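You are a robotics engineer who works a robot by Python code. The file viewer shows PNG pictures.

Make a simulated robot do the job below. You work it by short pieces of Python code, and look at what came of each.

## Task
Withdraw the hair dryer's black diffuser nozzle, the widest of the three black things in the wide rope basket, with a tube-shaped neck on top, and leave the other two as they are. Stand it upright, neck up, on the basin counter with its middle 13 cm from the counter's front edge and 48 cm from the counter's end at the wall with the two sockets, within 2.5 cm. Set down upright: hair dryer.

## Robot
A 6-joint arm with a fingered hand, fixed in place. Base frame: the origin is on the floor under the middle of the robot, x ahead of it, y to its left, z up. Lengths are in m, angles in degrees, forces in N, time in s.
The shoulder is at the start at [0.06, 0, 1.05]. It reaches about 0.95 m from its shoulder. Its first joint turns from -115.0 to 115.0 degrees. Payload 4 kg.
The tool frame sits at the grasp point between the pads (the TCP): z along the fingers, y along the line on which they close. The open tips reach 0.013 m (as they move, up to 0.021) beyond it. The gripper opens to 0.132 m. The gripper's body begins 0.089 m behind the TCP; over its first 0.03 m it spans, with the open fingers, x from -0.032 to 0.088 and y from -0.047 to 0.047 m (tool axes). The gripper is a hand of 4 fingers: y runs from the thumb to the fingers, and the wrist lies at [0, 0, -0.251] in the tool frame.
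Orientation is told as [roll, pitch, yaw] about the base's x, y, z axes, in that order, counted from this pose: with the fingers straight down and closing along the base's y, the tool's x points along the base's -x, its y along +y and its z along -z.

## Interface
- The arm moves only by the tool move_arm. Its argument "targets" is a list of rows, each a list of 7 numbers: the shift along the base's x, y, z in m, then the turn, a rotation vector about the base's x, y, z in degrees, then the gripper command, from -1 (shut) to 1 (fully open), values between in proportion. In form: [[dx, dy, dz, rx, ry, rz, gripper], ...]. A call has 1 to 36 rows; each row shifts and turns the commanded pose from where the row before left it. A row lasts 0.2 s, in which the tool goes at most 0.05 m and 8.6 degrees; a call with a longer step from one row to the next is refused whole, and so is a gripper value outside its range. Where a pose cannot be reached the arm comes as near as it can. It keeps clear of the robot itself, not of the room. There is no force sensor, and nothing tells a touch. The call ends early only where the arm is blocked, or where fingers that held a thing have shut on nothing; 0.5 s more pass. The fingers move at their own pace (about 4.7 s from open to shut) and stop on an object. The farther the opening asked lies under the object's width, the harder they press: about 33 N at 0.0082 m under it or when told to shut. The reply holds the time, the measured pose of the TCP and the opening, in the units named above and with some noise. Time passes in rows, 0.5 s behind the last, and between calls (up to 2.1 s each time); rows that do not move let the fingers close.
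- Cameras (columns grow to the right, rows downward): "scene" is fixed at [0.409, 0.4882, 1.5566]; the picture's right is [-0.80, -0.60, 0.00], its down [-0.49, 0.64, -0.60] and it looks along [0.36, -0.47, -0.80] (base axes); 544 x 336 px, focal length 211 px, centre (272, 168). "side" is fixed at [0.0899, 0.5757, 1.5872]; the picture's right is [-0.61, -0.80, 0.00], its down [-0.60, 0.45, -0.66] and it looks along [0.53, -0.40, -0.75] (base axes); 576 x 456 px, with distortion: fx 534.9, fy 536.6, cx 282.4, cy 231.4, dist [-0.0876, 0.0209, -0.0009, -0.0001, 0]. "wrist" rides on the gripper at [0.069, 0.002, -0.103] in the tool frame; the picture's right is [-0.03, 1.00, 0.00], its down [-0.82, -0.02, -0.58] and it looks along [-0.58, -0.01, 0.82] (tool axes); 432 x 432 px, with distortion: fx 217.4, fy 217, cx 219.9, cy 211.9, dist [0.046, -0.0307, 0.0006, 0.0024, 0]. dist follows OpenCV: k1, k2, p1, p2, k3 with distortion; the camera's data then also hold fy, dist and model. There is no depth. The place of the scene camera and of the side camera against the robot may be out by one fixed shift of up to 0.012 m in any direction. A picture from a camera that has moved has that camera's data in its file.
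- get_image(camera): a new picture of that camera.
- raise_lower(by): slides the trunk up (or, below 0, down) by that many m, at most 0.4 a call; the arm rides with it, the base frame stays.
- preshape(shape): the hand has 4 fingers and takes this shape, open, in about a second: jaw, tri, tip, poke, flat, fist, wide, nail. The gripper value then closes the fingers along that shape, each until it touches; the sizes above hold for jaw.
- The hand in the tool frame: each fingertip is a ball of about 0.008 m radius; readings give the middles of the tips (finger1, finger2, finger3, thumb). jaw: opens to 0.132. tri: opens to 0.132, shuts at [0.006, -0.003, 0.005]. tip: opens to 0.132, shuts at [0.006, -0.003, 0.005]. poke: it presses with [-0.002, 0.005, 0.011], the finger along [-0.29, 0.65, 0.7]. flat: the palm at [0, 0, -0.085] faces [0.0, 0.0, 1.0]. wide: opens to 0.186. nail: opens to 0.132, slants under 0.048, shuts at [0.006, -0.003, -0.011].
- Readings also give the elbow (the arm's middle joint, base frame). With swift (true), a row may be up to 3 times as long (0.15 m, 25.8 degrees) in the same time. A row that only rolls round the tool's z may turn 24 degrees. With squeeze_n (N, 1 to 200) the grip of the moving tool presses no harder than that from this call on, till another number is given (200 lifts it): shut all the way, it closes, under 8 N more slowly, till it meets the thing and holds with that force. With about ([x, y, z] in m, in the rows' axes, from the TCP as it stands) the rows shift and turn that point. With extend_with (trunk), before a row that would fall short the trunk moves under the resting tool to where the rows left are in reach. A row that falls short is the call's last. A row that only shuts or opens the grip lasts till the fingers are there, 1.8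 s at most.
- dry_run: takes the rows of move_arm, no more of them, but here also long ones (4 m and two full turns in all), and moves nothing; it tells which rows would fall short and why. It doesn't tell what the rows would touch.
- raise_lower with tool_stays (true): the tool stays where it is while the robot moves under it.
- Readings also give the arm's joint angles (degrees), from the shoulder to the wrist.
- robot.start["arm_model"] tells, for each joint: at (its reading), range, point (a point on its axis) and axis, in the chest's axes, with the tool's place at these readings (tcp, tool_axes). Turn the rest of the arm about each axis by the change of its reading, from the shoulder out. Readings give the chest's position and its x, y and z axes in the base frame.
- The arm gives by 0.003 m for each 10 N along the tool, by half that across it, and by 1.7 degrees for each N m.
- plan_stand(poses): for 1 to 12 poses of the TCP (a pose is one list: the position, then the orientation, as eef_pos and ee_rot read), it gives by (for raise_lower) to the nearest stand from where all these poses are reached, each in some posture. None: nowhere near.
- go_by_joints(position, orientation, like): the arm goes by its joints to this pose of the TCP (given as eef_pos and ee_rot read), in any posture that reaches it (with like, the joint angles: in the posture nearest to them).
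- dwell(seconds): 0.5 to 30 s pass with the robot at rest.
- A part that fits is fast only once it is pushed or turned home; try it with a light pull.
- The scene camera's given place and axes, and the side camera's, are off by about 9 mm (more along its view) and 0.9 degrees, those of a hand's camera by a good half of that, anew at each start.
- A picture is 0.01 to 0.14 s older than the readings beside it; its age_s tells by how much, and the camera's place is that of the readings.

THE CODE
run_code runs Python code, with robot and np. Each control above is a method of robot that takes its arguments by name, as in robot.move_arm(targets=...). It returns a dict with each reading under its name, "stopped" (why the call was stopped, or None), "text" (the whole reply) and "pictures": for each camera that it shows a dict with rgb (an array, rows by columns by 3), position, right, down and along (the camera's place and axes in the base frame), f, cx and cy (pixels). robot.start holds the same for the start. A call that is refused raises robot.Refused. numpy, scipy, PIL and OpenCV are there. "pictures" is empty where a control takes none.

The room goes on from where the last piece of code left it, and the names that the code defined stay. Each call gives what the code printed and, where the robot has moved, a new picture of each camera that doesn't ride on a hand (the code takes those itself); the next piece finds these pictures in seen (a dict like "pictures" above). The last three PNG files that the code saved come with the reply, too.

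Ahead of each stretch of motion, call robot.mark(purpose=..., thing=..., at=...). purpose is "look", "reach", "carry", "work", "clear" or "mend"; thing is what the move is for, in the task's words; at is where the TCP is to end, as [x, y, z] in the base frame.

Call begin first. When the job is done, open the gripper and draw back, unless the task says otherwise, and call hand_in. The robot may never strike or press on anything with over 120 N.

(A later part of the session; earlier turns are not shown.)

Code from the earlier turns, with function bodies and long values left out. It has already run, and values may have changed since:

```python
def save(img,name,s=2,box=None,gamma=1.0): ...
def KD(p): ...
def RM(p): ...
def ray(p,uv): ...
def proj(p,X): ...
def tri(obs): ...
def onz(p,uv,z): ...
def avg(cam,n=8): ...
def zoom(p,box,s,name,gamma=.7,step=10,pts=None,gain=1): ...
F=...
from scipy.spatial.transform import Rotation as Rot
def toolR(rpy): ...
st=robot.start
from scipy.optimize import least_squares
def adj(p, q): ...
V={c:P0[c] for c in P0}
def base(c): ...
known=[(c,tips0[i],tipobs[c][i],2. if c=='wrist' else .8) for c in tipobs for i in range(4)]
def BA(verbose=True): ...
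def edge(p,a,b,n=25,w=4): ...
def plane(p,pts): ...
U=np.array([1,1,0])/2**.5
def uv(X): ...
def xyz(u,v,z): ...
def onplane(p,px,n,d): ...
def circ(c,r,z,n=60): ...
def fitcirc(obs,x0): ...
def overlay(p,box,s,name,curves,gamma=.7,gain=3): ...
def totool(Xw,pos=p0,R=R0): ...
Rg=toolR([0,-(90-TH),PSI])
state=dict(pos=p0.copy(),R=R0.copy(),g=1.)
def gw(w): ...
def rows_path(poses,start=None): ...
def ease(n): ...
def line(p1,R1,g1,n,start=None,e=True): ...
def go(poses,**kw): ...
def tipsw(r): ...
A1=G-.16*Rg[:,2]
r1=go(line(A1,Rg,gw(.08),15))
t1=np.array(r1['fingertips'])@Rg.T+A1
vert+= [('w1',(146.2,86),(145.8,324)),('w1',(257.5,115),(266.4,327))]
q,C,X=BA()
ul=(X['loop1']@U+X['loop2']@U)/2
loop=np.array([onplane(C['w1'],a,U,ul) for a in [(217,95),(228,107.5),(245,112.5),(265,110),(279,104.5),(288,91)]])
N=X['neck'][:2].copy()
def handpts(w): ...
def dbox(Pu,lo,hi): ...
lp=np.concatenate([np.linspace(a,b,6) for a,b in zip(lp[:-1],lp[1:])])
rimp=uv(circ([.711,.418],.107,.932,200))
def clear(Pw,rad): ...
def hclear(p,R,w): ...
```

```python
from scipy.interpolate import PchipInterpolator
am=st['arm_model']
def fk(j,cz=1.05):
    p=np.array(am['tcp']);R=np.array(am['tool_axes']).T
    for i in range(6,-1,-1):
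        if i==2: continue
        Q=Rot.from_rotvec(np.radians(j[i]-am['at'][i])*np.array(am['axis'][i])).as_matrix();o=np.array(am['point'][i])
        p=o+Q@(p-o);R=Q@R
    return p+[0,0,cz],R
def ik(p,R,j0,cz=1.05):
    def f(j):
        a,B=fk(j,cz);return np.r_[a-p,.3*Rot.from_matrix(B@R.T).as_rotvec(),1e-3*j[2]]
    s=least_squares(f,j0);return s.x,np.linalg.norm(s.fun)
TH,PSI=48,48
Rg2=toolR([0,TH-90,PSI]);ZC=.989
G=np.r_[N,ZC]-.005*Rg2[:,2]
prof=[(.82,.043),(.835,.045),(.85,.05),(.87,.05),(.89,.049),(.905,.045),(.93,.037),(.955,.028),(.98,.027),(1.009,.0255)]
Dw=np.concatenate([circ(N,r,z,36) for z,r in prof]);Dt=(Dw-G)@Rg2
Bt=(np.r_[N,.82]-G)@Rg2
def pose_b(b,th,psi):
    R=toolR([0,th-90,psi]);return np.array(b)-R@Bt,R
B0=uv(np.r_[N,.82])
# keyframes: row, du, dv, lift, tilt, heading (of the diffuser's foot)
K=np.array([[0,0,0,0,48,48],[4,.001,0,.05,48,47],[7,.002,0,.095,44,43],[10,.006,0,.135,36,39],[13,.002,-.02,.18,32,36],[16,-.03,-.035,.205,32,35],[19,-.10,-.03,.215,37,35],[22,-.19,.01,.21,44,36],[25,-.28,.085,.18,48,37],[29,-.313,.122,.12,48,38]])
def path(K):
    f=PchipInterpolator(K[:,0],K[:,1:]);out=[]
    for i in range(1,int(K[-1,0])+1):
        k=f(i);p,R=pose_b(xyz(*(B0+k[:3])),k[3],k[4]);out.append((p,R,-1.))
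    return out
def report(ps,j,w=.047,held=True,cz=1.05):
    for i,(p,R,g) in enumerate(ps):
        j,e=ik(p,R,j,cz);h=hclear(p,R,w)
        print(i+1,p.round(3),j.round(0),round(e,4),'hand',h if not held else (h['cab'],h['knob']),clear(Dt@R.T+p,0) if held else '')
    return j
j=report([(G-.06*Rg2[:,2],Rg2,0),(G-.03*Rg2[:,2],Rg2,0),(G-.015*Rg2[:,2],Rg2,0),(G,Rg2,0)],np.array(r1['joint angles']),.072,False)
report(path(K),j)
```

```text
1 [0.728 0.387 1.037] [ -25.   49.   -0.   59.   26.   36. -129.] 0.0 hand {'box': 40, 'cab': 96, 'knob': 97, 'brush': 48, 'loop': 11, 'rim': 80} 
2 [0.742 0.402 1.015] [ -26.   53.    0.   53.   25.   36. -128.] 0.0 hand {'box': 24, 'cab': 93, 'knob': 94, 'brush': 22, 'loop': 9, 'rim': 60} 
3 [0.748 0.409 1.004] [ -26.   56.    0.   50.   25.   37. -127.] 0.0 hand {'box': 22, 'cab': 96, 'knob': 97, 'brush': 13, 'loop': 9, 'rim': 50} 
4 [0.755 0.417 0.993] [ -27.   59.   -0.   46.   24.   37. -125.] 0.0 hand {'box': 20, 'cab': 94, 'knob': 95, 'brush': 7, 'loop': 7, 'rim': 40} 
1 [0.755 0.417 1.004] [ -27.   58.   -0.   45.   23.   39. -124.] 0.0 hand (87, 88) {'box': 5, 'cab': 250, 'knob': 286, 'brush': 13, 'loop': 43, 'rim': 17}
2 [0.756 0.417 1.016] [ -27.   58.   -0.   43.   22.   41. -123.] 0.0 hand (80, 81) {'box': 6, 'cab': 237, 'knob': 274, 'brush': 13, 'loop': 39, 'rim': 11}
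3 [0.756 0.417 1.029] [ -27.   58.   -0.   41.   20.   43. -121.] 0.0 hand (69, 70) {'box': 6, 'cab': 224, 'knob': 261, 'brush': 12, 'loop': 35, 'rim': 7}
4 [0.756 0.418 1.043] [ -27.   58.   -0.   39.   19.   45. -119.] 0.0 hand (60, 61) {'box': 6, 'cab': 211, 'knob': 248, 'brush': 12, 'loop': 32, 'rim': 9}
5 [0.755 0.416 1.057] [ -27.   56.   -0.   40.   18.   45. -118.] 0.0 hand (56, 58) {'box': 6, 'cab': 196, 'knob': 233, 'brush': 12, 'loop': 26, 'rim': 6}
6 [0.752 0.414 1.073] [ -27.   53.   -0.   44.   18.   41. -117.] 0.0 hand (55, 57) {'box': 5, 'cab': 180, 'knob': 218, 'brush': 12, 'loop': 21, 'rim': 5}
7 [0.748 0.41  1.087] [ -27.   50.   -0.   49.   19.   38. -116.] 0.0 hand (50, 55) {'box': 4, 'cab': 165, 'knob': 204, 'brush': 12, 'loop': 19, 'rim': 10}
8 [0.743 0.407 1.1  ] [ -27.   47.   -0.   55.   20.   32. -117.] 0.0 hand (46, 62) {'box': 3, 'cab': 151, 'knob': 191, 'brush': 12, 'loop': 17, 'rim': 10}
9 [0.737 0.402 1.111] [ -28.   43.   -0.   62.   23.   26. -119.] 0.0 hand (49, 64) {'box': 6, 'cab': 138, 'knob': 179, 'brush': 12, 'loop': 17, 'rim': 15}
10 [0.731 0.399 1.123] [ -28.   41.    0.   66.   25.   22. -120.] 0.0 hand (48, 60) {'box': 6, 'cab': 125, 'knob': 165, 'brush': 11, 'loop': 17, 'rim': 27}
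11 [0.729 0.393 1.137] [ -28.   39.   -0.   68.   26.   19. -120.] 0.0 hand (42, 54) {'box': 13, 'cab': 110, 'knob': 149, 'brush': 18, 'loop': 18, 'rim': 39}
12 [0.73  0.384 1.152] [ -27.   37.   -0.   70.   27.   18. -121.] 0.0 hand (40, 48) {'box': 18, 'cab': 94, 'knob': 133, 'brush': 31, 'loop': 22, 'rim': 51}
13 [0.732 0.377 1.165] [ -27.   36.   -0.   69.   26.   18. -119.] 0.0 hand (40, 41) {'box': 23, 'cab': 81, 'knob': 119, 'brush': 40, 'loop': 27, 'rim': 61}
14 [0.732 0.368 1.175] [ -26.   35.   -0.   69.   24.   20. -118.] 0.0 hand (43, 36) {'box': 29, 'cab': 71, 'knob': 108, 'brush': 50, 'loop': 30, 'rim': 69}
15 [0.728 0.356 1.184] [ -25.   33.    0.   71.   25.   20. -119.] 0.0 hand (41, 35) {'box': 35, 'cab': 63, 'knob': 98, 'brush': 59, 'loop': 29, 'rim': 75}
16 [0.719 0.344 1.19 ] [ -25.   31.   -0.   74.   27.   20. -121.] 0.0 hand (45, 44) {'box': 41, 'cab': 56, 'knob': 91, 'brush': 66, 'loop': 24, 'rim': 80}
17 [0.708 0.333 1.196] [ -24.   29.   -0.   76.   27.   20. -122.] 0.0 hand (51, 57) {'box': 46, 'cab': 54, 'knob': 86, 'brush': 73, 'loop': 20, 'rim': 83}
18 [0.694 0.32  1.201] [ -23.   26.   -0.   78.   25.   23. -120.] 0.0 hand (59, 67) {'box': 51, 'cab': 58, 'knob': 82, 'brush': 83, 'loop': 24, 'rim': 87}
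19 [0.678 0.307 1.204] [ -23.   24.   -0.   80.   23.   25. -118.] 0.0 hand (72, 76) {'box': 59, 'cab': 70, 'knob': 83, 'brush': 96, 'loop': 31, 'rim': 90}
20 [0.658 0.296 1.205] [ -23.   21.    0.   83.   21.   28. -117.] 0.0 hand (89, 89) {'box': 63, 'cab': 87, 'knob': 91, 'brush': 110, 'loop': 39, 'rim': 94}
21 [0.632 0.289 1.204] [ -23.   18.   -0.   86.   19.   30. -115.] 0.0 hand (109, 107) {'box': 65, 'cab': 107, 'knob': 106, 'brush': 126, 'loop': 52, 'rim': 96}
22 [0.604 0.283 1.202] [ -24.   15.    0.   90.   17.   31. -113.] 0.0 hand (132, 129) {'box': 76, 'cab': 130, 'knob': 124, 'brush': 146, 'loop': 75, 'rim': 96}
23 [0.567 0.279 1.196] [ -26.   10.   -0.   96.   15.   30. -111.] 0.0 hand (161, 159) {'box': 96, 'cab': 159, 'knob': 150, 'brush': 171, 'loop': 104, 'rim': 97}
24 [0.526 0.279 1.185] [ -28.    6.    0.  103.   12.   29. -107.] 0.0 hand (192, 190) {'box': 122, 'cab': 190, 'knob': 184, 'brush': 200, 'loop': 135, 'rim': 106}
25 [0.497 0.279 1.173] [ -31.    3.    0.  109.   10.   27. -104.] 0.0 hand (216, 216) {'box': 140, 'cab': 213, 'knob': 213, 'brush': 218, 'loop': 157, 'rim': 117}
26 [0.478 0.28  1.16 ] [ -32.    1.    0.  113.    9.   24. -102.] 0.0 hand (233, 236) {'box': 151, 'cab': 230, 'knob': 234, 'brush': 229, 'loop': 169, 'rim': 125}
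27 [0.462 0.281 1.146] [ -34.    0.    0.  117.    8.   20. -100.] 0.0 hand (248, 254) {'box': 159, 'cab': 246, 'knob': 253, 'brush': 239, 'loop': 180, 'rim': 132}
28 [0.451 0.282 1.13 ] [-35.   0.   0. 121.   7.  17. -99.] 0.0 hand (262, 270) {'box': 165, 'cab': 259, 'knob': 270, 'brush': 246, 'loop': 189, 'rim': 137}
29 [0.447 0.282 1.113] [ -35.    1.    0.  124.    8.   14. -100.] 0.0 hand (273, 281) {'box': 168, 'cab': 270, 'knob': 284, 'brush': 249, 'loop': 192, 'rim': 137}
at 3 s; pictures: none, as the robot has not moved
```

```python
robot.mark(purpose='reach',thing="hair dryer's black diffuser nozzle",at=[float(a) for a in G])
A2=G-.05*Rg2[:,2]+[0,0,.008]
r2=go(line(A2,Rg2,gw(.072),7))
def snap(tag,n=6):
    for c,k in [('wrist','w'),('side','side'),('scene','scene')]:
        V[k+tag]=avg(c,n);C[k+tag]=adj(V[k+tag],q[c])
snap('2')
zoom(V['w2'],(0,0,432,432),3,'c.png',step=20,gamma=.7,pts=proj(C['w2'],np.r_[circ(N,.0255,1.009,20),[X[k] for k in ['brush','wa','wb','dryled','tp1']]]))
zoom(V['side2'],(50,70,240,280),6,'a.png',gamma=.6)
zoom(V['scene2'],(150,150,260,270),9,'b.png',gamma=.6)
```

```text
time_s: 5.3
eef_pos: [0.7354, 0.392, 1.0367]
ee_rot: [0.2, -42.1, 47.9]
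gripper_width: 0.0721
shape: jaw
fingertips: [[0.0183, 0.0442, 0.0047], [-0.018, 0.0436, 0.0047], [-0.0178, -0.0441, 0.0056], [0.0183, -0.044, 0.0057]]
joint angles: [-25.4, 50.3, 0.0, 55.6, 25.5, 37.2, -128.0]
elbow: [0.3523, 0.1386, 1.2708]
joints allow a turn about the tool's z of: [300.0, -40.0]
trunk travel left (down, up): [-0.757, 0.233]
chest position: [0.0001, 0.0011, 1.0505]
chest axes: [[1.0, 0.0, -0.0001], [0.0, 1.0, -0.0001], [0.0001, 0.0001, 1.0]]
at 5 s; pictures: scene, side, c.png, a.png, b.png
```

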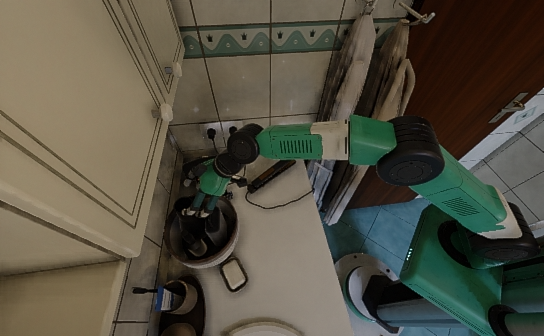

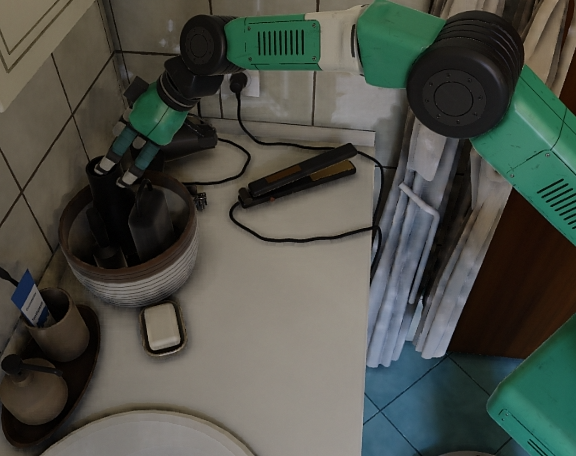

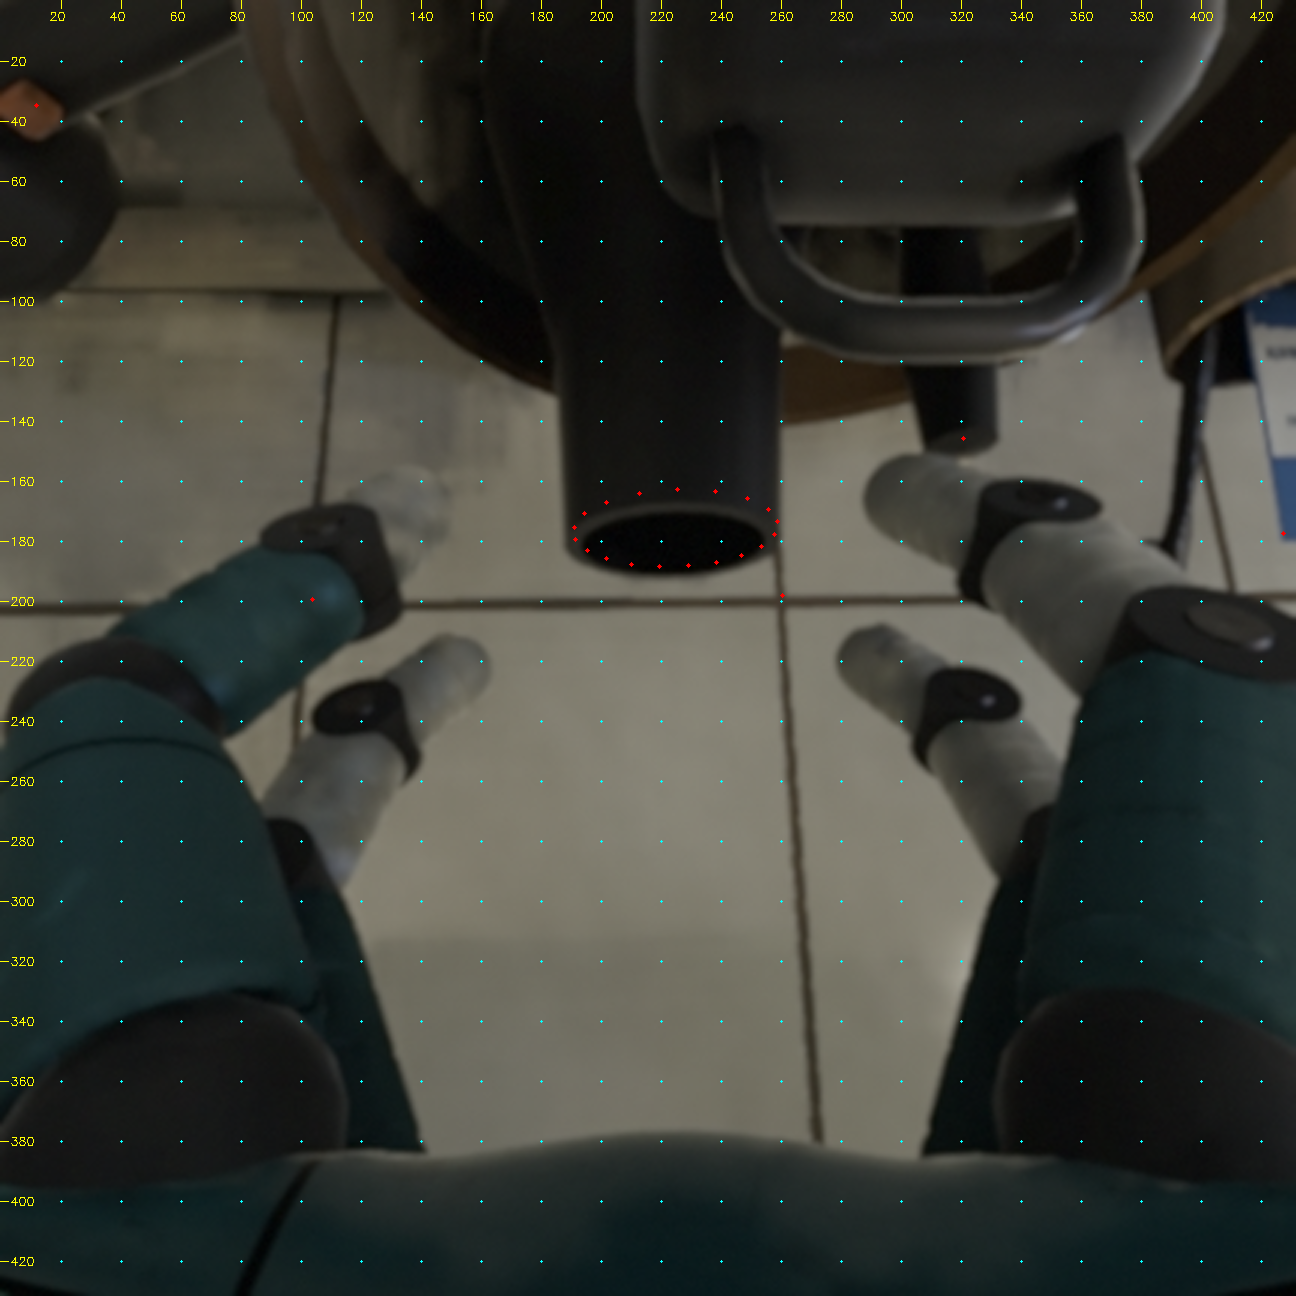

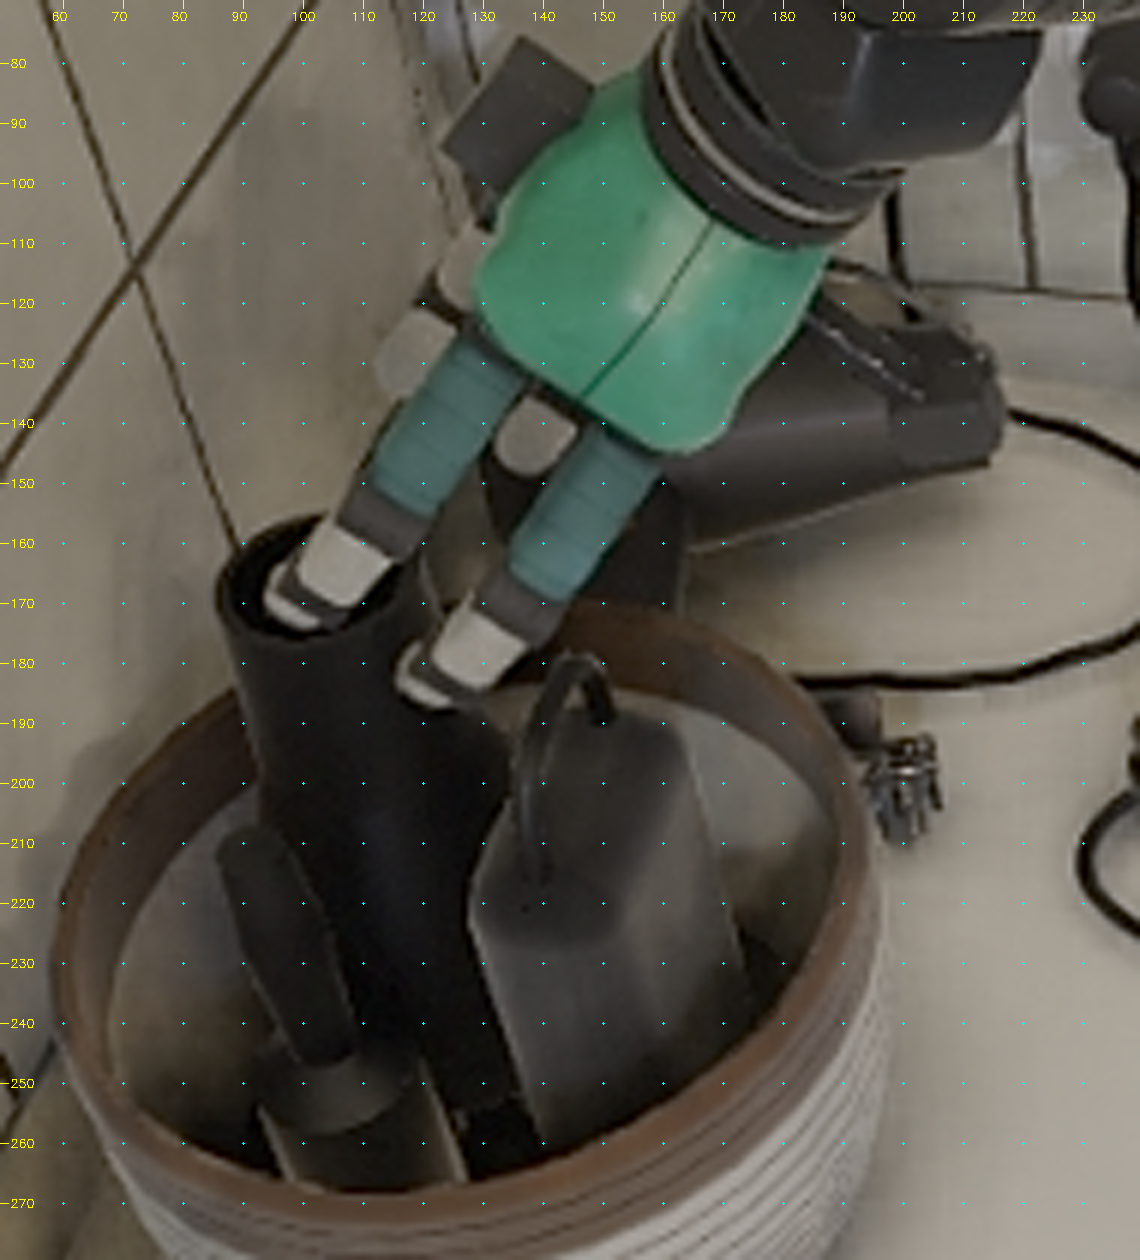

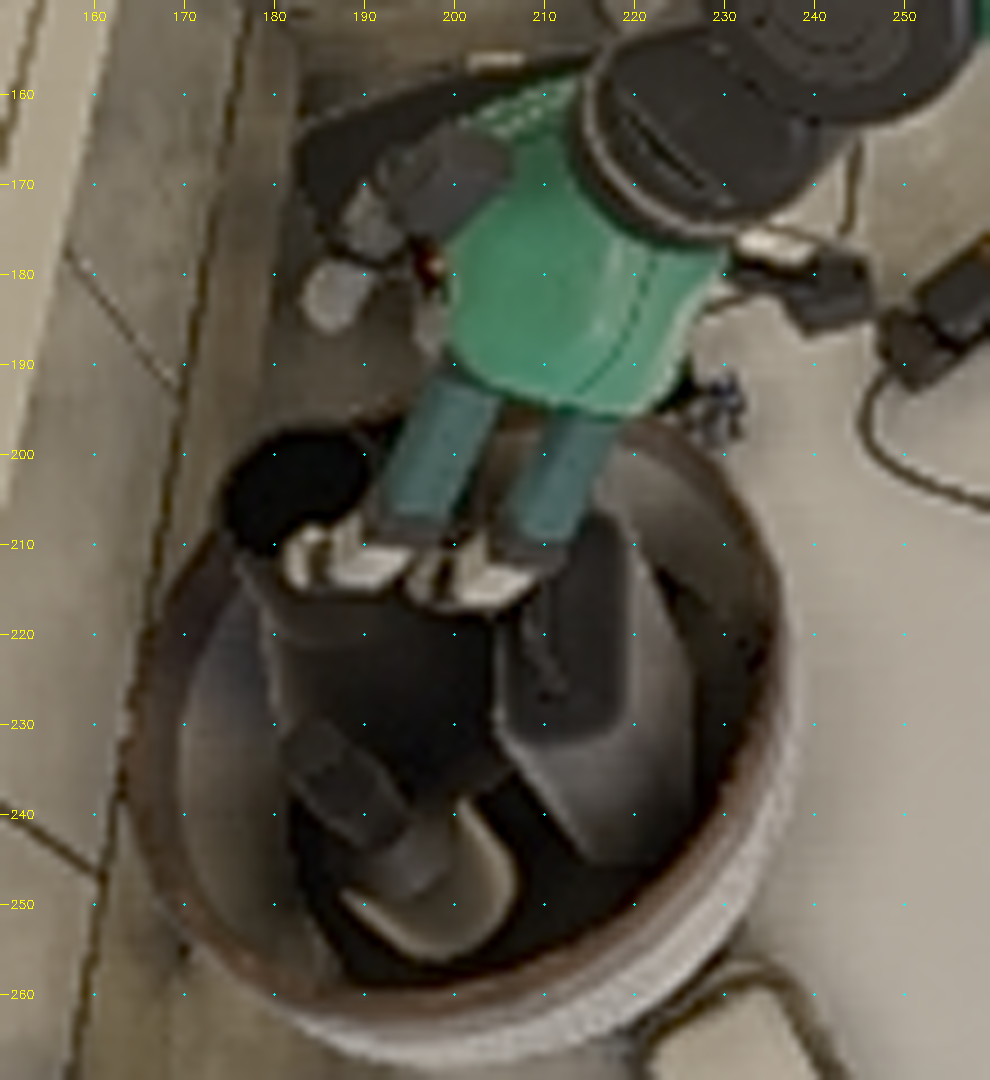

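```python
F['neck']['w2']=(223.7,179.9);F['brush']['w2']=(319.7,147);F['wb']['w2']=(260.3,200);F['tp1']['w2']=(427.2,179.6);F['dryled']['w2']=(9.5,36.3)
F['loop1']['w2']=(244.5,46);F['loop2']['w2']=(365,49.5)
vert+=[('w2',(259.5,186),(272,378))]
q,C,X=BA()
for k in ['neck','loop1','loop2','brush','wb','cab1','tile1b','tile2b']: print(k,uv(X[k]).round(4))
print(fitcirc([(C['w2'],[(187.8,181),(223,166.5),(259.7,178.5),(223,191.5),(200,169.5),(247,169),(200,189),(245,188.5)]),(C['w1'],[(199,147),(243.5,145),(221,137.3),(221,153.5)])],[.755,.417,1.01,.025]))
ul=(X['loop1']@U+X['loop2']@U)/2
print(uv(onplane(C['w2'],(310,121),U,ul)))
```

```text
cost 28.53238144263951
scene [ 0.2697 -0.9403  0.1968  0.0085  0.0052 -0.0062]
side [0.0699 0.3389 0.0449 0.0081 0.0118 0.0179]
wrist [ 0.7309 -0.2908 -0.0551 -0.0019 -0.0008  0.0011]
tile1 [ 0.7997 -0.0475  0.9973] [0.0027 0.0021 0.0023] {'scene': [0.1, 0.0], 'side': [0.6, -0.3], 'wrist': [0.6, 0.4]}
tile1b [ 0.8015 -0.048   0.8458] [0.0027 0.002  0.0031] {'scene': [-0.0, -0.2], 'side': [-0.0, 0.0], 'wrist': [-0.0, -0.1]}
tile2 [0.9404 0.0955 0.9984] [0.0028 0.0016 0.0023] {'scene': [-0.4, -0.2], 'side': [-0.2, 0.2], 'wrist': [-0.3, -0.9]}
tile2b [0.9428 0.095  0.8458] [0.0037 0.0025 0.0033] {'scene': [0.1, 0.1], 'side': [-0.1, -0.1]}
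upst_top [ 0.7019 -0.1387  0.8503] [0.0027 0.0023 0.0037] {'scene': [-0.0, 0.0], 'side': [-0.3, -0.5], 'wrist': [-0.1, -0.9]}
or1 [0.6948 0.0754 0.874 ] [0.0018 0.0013 0.0023] {'scene': [-0.3, 0.3], 'side': [0.0, -0.3], 'wrist': [-0.0, -0.2]}
or2 [0.682  0.0764 0.8688] [0.0018 0.0013 0.0022] {'scene': [-0.3, -0.2], 'side': [0.2, 0.2], 'wrist': [0.1, 0.1]}
or3 [0.6971 0.1447 0.8616] [0.0018 0.0012 0.0023] {'scene': [0.6, -0.1], 'side': [-0.0, 0.4], 'wrist': [0.0, 0.6]}
or4 [0.7093 0.1451 0.8676] [0.0018 0.0012 0.0022] {'scene': [0.3, 0.6], 'side': [-0.1, -0.0], 'wrist': [-0.1, 0.2]}
led [0.6864 0.1458 0.8286] [0.0018 0.0013 0.0023] {'side': [0.1, 0.1], 'wrist': [0.0, 0.1]}
plugR [0.8933 0.0768 0.9574] [0.0026 0.0016 0.0024] {'scene': [0.2, 0.2], 'side': [-0.0, 0.3], 'wrist': [-0.1, 0.5]}
plugL [0.9549 0.1383 0.9571] [0.0029 0.0016 0.0026] {'scene': [0.3, -0.1], 'side': [-0.1, 0.4], 'wrist': [-0.1, 0.5]}
dryled [0.8894 0.2909 0.8756] [0.0036 0.001  0.0032] {'scene': [-0.2, -0.1], 'side': [0.2, 0.1], 'w1': [-0.6, 0.5], 'w2': [0.4, -0.2]}
neck [0.7583 0.4195 1.0103] [0.0011 0.001  0.001 ] {'scene': [-0.1, 0.1], 'side': [-0.0, 0.0], 'w1': [-0.3, 0.6], 'w2': [0.2, -0.3]}
tp1 [0.6455 0.5861 0.9972] [0.0008 0.0011 0.001 ] {'scene': [0.2, -0.1], 'side': [-0.2, -0.1], 'w1': [0.2, 0.8], 'w2': [-0.0, -0.7]}
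tp2 [0.6106 0.6218 0.9963] [0.001  0.0012 0.0011] {'scene': [-0.2, 0.0], 'side': [-0.0, -0.3], 'w1': [0.1, -0.2]}
soap [0.5608 0.4545 0.8379] [0.0031 0.0013 0.0054] {'scene': [0.0, -0.0], 'side': [-0.0, 0.0]}
wt [0.7992 0.5415 0.8449] [0.0061 0.0015 0.0069] {'scene': [-0.3, 0.1], 'side': [0.2, -0.0]}
cab1 [0.5995 0.5049 1.3103] [0.0034 0.001  0.0022] {'scene': [0.0, -0.0], 'side': [-0.0, 0.0]}
cab2 [0.5901 0.5135 1.2989] [0.0031 0.001  0.0022] {'scene': [0.0, -0.0], 'side': [-0.0, 0.0]}
loop1 [0.7018 0.3716 0.9739] [0.0009 0.0008 0.0011] {'scene': [-0.1, -0.1], 'side': [0.0, 0.4], 'w1': [-0.8, -0.0], 'w2': [0.2, 0.1]}
loop2 [0.6623 0.4118 0.974 ] [0.0007 0.0009 0.0009] {'scene': [0.1, 0.1], 'side': [-0.4, -0.2], 'w1': [0.2, 0.3], 'w2': [-0.1, -0.3]}
brush [0.7028 0.468  0.9866] [0.0008 0.0011 0.0009] {'scene': [-0.6, -0.5], 'side': [0.1, 0.2], 'w1': [-0.1, 0.0], 'w2': [0.1, -0.0]}
floor1 [ 0.4353 -0.0582 -0.0018] [0.0035 0.0028 0.0043] {'side': [-0.1, -0.4], 'wrist': [0.2, -0.5]}
bolt [ 0.152  -0.1443  0.0851] [0.0033 0.0114 0.024 ] {'scene': [0.1, -0.1], 'side': [-0.1, 0.0]}
wa [0.945  0.3999 0.9931] [0.0028 0.0013 0.0018] {'side': [-0.0, 0.0], 'w1': [-0.0, 0.0]}
wb [0.803  0.5421 0.9939] [0.0012 0.0014 0.0013] {'side': [-0.1, -0.6], 'w1': [0.3, 0.2], 'w2': [0.0, -0.6]}
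[('scene', [-0.0, 0.1]), ('scene', [0.2, 0.1]), ('scene', [0.2, 0.1]), ('scene', [-0.6, -0.6]), ('side', [0.4, -0.8]), ('side', [1.1, -0.2]), ('side', [0.1, 0.3]), ('side', [-0.8, 0.1]), ('wrist', [-1.1, 1.9]), ('wrist', [-0.4, -0.8]), ('wrist', [-1.2, -1.5]), ('wrist', [0.1, 2.1]), ('side1', [0.2, 0.0]), ('side1', [0.8, 0.7]), ('side1', [-0.3, 1.0]), ('side1', [-0.5, 0.1]), ('scene1', [1.5, 0.8]), ('scene1', [0.4, 0.4]), ('scene1', [-0.1, 0.3])]
neck [ 0.8328 -0.2395  1.0103]
loop1 [ 0.759  -0.2335  0.9739]
loop2 [ 0.7595 -0.1771  0.974 ]
brush [ 0.8279 -0.166   0.9866]
wb [ 0.9511 -0.1844  0.9939]
cab1 [ 0.7809 -0.0669  1.3103]
tile1b [ 0.5328 -0.6007  0.8458]
tile2b [ 0.7338 -0.5994  0.8458]
(array([0.75565646, 0.41679423, 1.01236985, 0.02597841]), array([ 0.0008, -0.001 , -0.0001,  0.0011,  0.0004, -0.0012,  0.0012,
        0.0008, -0.0009,  0.0007,  0.0012, -0.0031]))
[ 0.75924735 -0.20712569  1.01183447]
at 5 s; pictures: none, as the robot has not moved
```

```python
N=np.array([.7578,.4192]);ZC=.990
G=np.r_[N,ZC]-.005*Rg2[:,2]
robot.mark(purpose='reach',thing="hair dryer's black diffuser nozzle",at=[float(a) for a in G])
ps=line(G,Rg2,gw(.068),6)+[(G,Rg2,-1.)]
r3=go(ps,squeeze_n=15)
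snap('3')
zoom(V['w3'],(0,0,432,432),3,'c.png',step=20,gamma=.7,pts=proj(C['w3'],np.r_[circ(N,.0255,1.0105,20),[X[k] for k in ['brush','wa','wb','loop1']]]))
zoom(V['side3'],(50,70,240,280),6,'a.png',gamma=.6,pts=proj(C['side3'],circ(N,.0255,1.0105,20)))
zoom(V['scene3'],(150,150,260,270),9,'b.png',gamma=.6)
```

```text
time_s: 8.3
eef_pos: [0.7564, 0.4172, 0.9925]
ee_rot: [0.1, -42.1, 47.9]
gripper_width: 0.0478
shape: jaw
fingertips: [[0.0182, 0.0343, 0.0052], [-0.0181, 0.0325, 0.0049], [-0.0183, -0.0304, 0.005], [0.0185, -0.0311, 0.0045]]
joint angles: [-26.5, 59.0, 0.0, 45.4, 23.6, 38.1, -125.3]
elbow: [0.3782, 0.1551, 1.2195]
joints allow a turn about the tool's z of: [290.0, -40.0]
trunk travel left (down, up): [-0.757, 0.233]
chest position: [0.0, 0.001, 1.0505]
chest axes: [[1.0, 0.0, 0.0], [0.0, 1.0, 0.0], [0.0, 0.0, 1.0]]
at 8 s; pictures: scene, side, c.png, a.png, b.png
```

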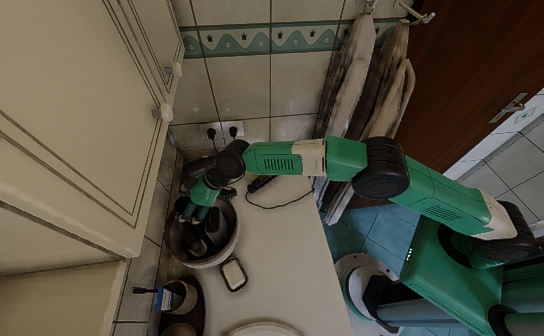

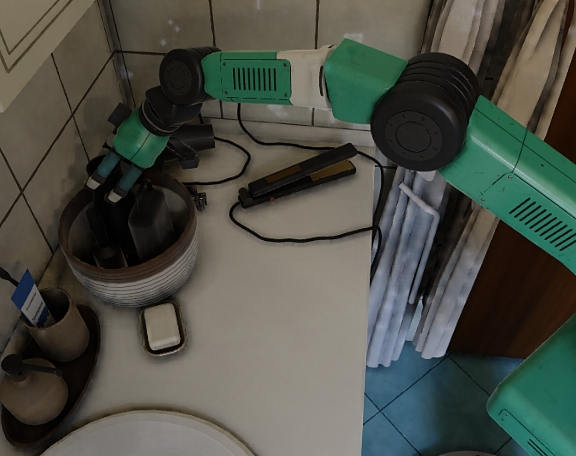

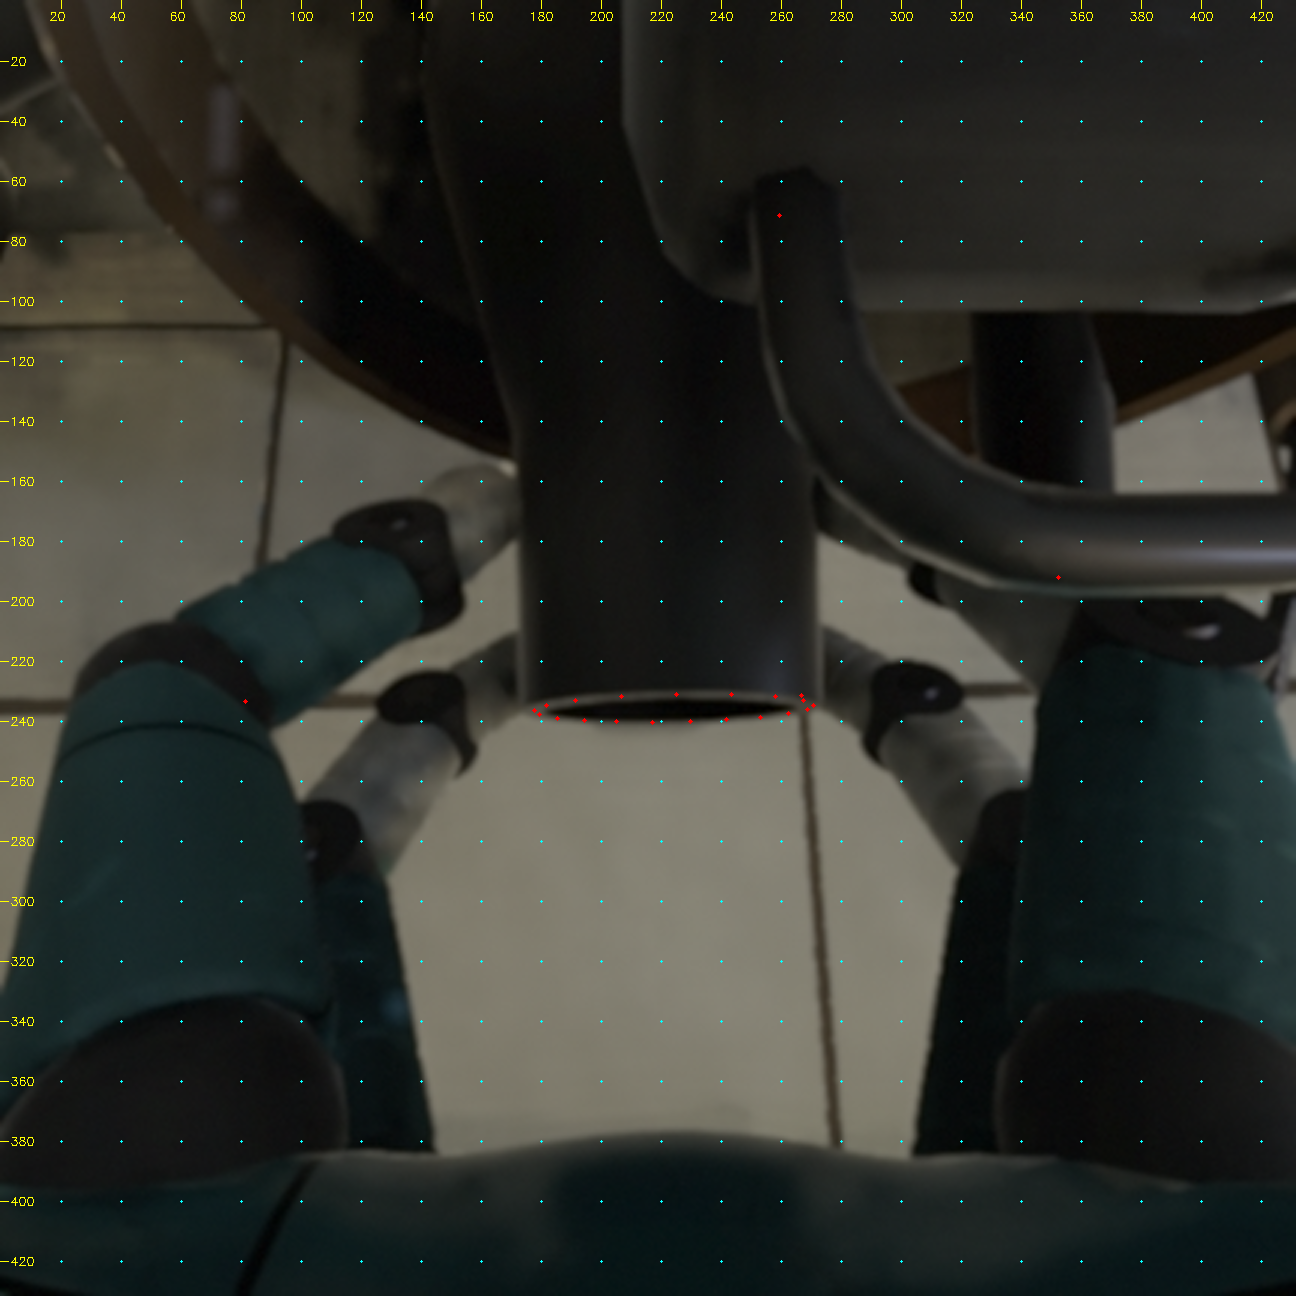

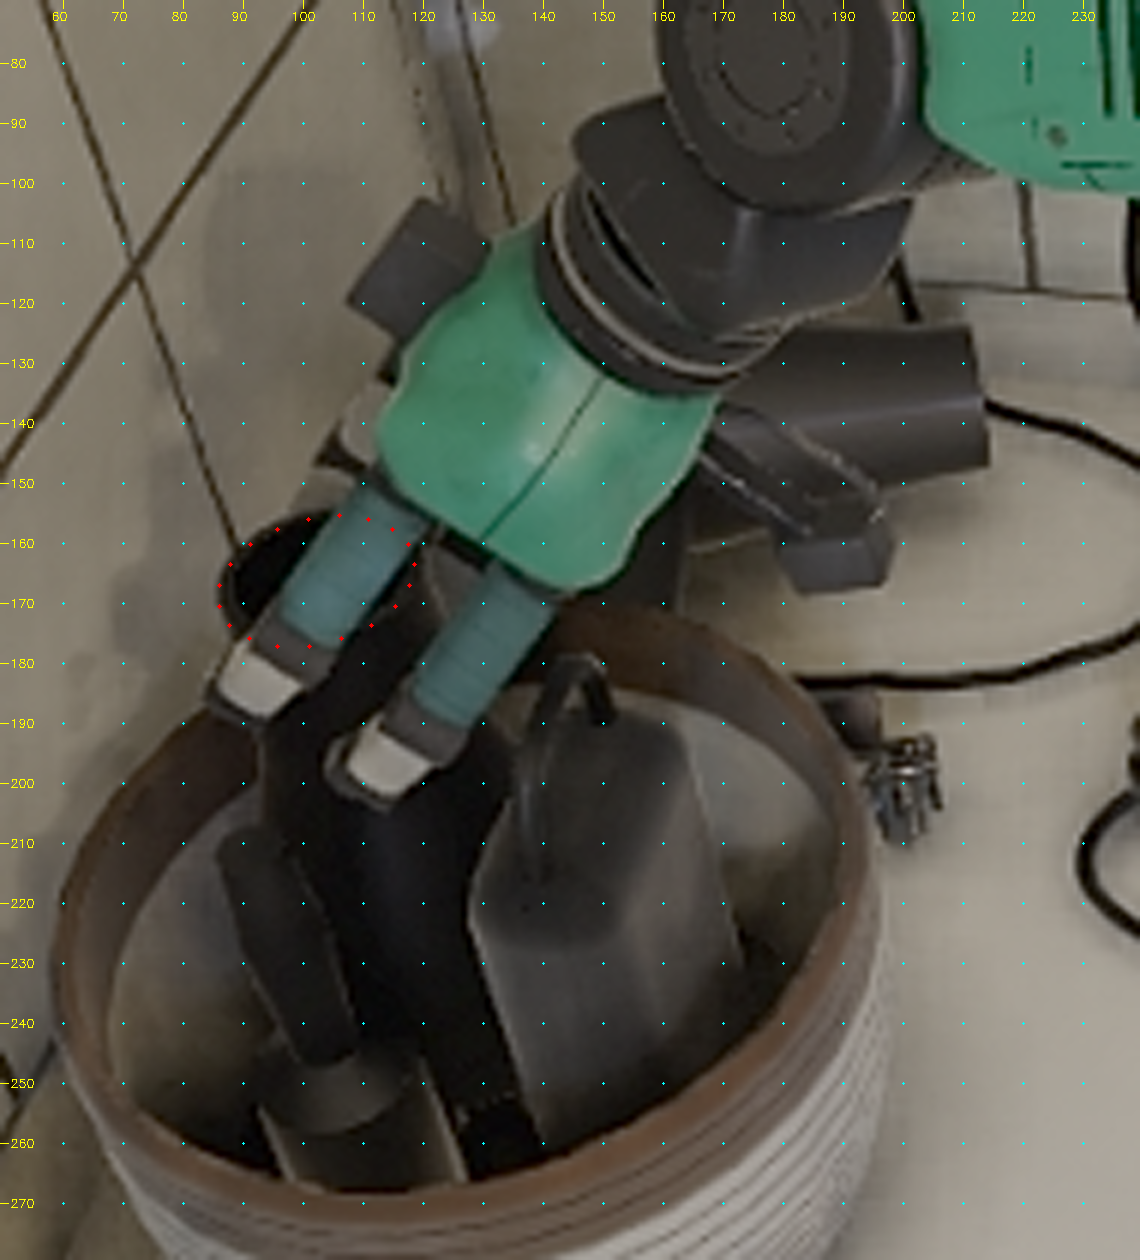

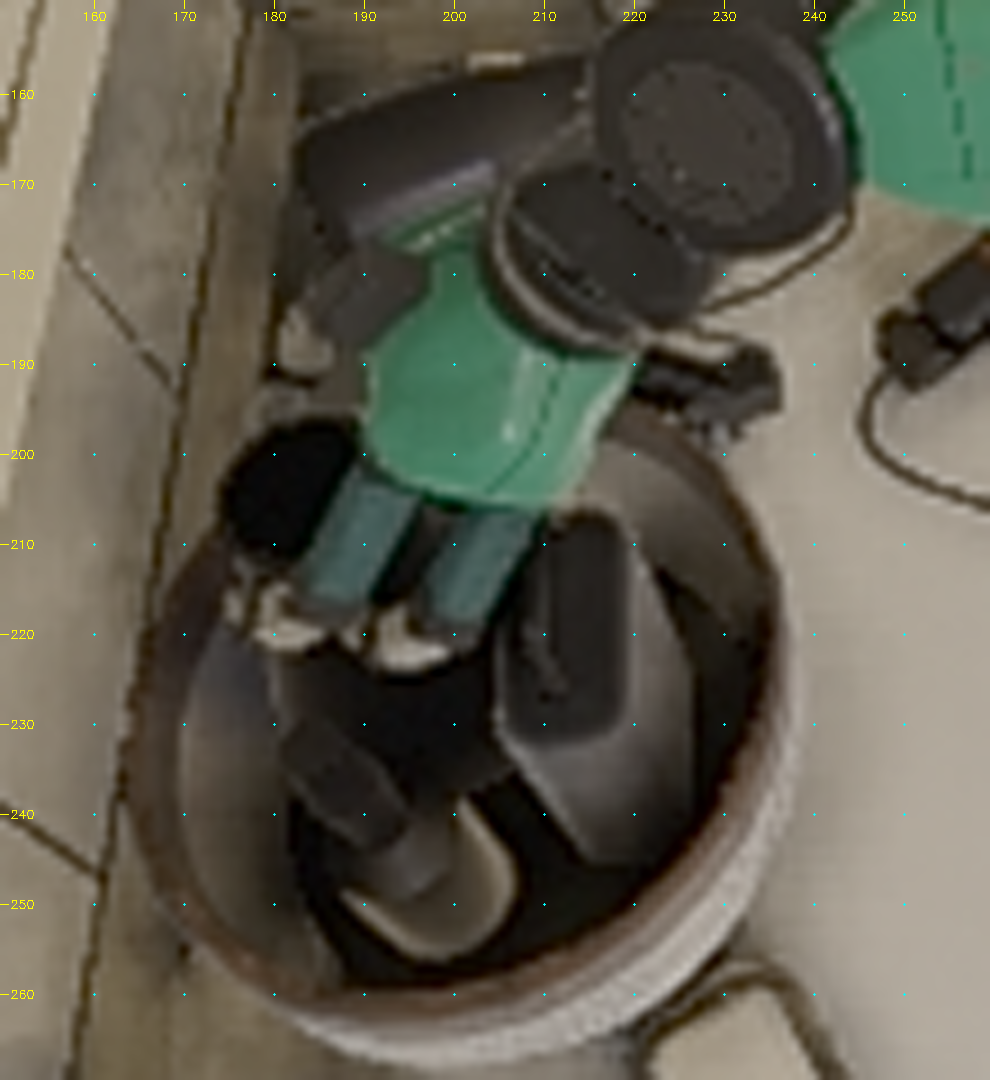

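```python
Dw=np.concatenate([circ(N,r,z,36) for z,r in prof]);Dt=(Dw-G)@Rg2
Bt=(np.r_[N,.82]-G)@Rg2;B0=uv(np.r_[N,.82])
ps=path(K)
robot.mark(purpose='carry',thing="hair dryer's black diffuser nozzle",at=[.448,.283,.985])
r4=go(ps[:12])
snap('4')
Dn=Dt@state['R'].T+state['pos']
overlay(C['w4'],(0,0,432,432),3,'c.png',[Dn],gain=1.5)
overlay(C['side4'],(40,40,240,290),5,'a.png',[Dn],gain=2)
overlay(C['scene4'],(140,140,260,270),8,'b.png',[Dn],gain=2)
```

```text
time_s: 11.2
eef_pos: [0.7318, 0.3861, 1.1519]
ee_rot: [0.0, -57.2, 37.0]
gripper_width: 0.0478
shape: jaw
fingertips: [[0.0182, 0.0343, 0.0052], [-0.0181, 0.0325, 0.0049], [-0.0183, -0.0304, 0.005], [0.0185, -0.0311, 0.0045]]
joint angles: [-27.3, 37.5, 0.0, 68.8, 25.8, 18.7, -119.9]
elbow: [0.296, 0.1226, 1.3346]
joints allow a turn about the tool's z of: [290.0, -50.0]
trunk travel left (down, up): [-0.757, 0.233]
chest position: [0.0003, 0.0012, 1.0505]
chest axes: [[1.0, 0.0, -0.0003], [0.0, 1.0, -0.0002], [0.0003, 0.0002, 1.0]]
at 11 s; pictures: scene, side, c.png, a.png, b.png
```

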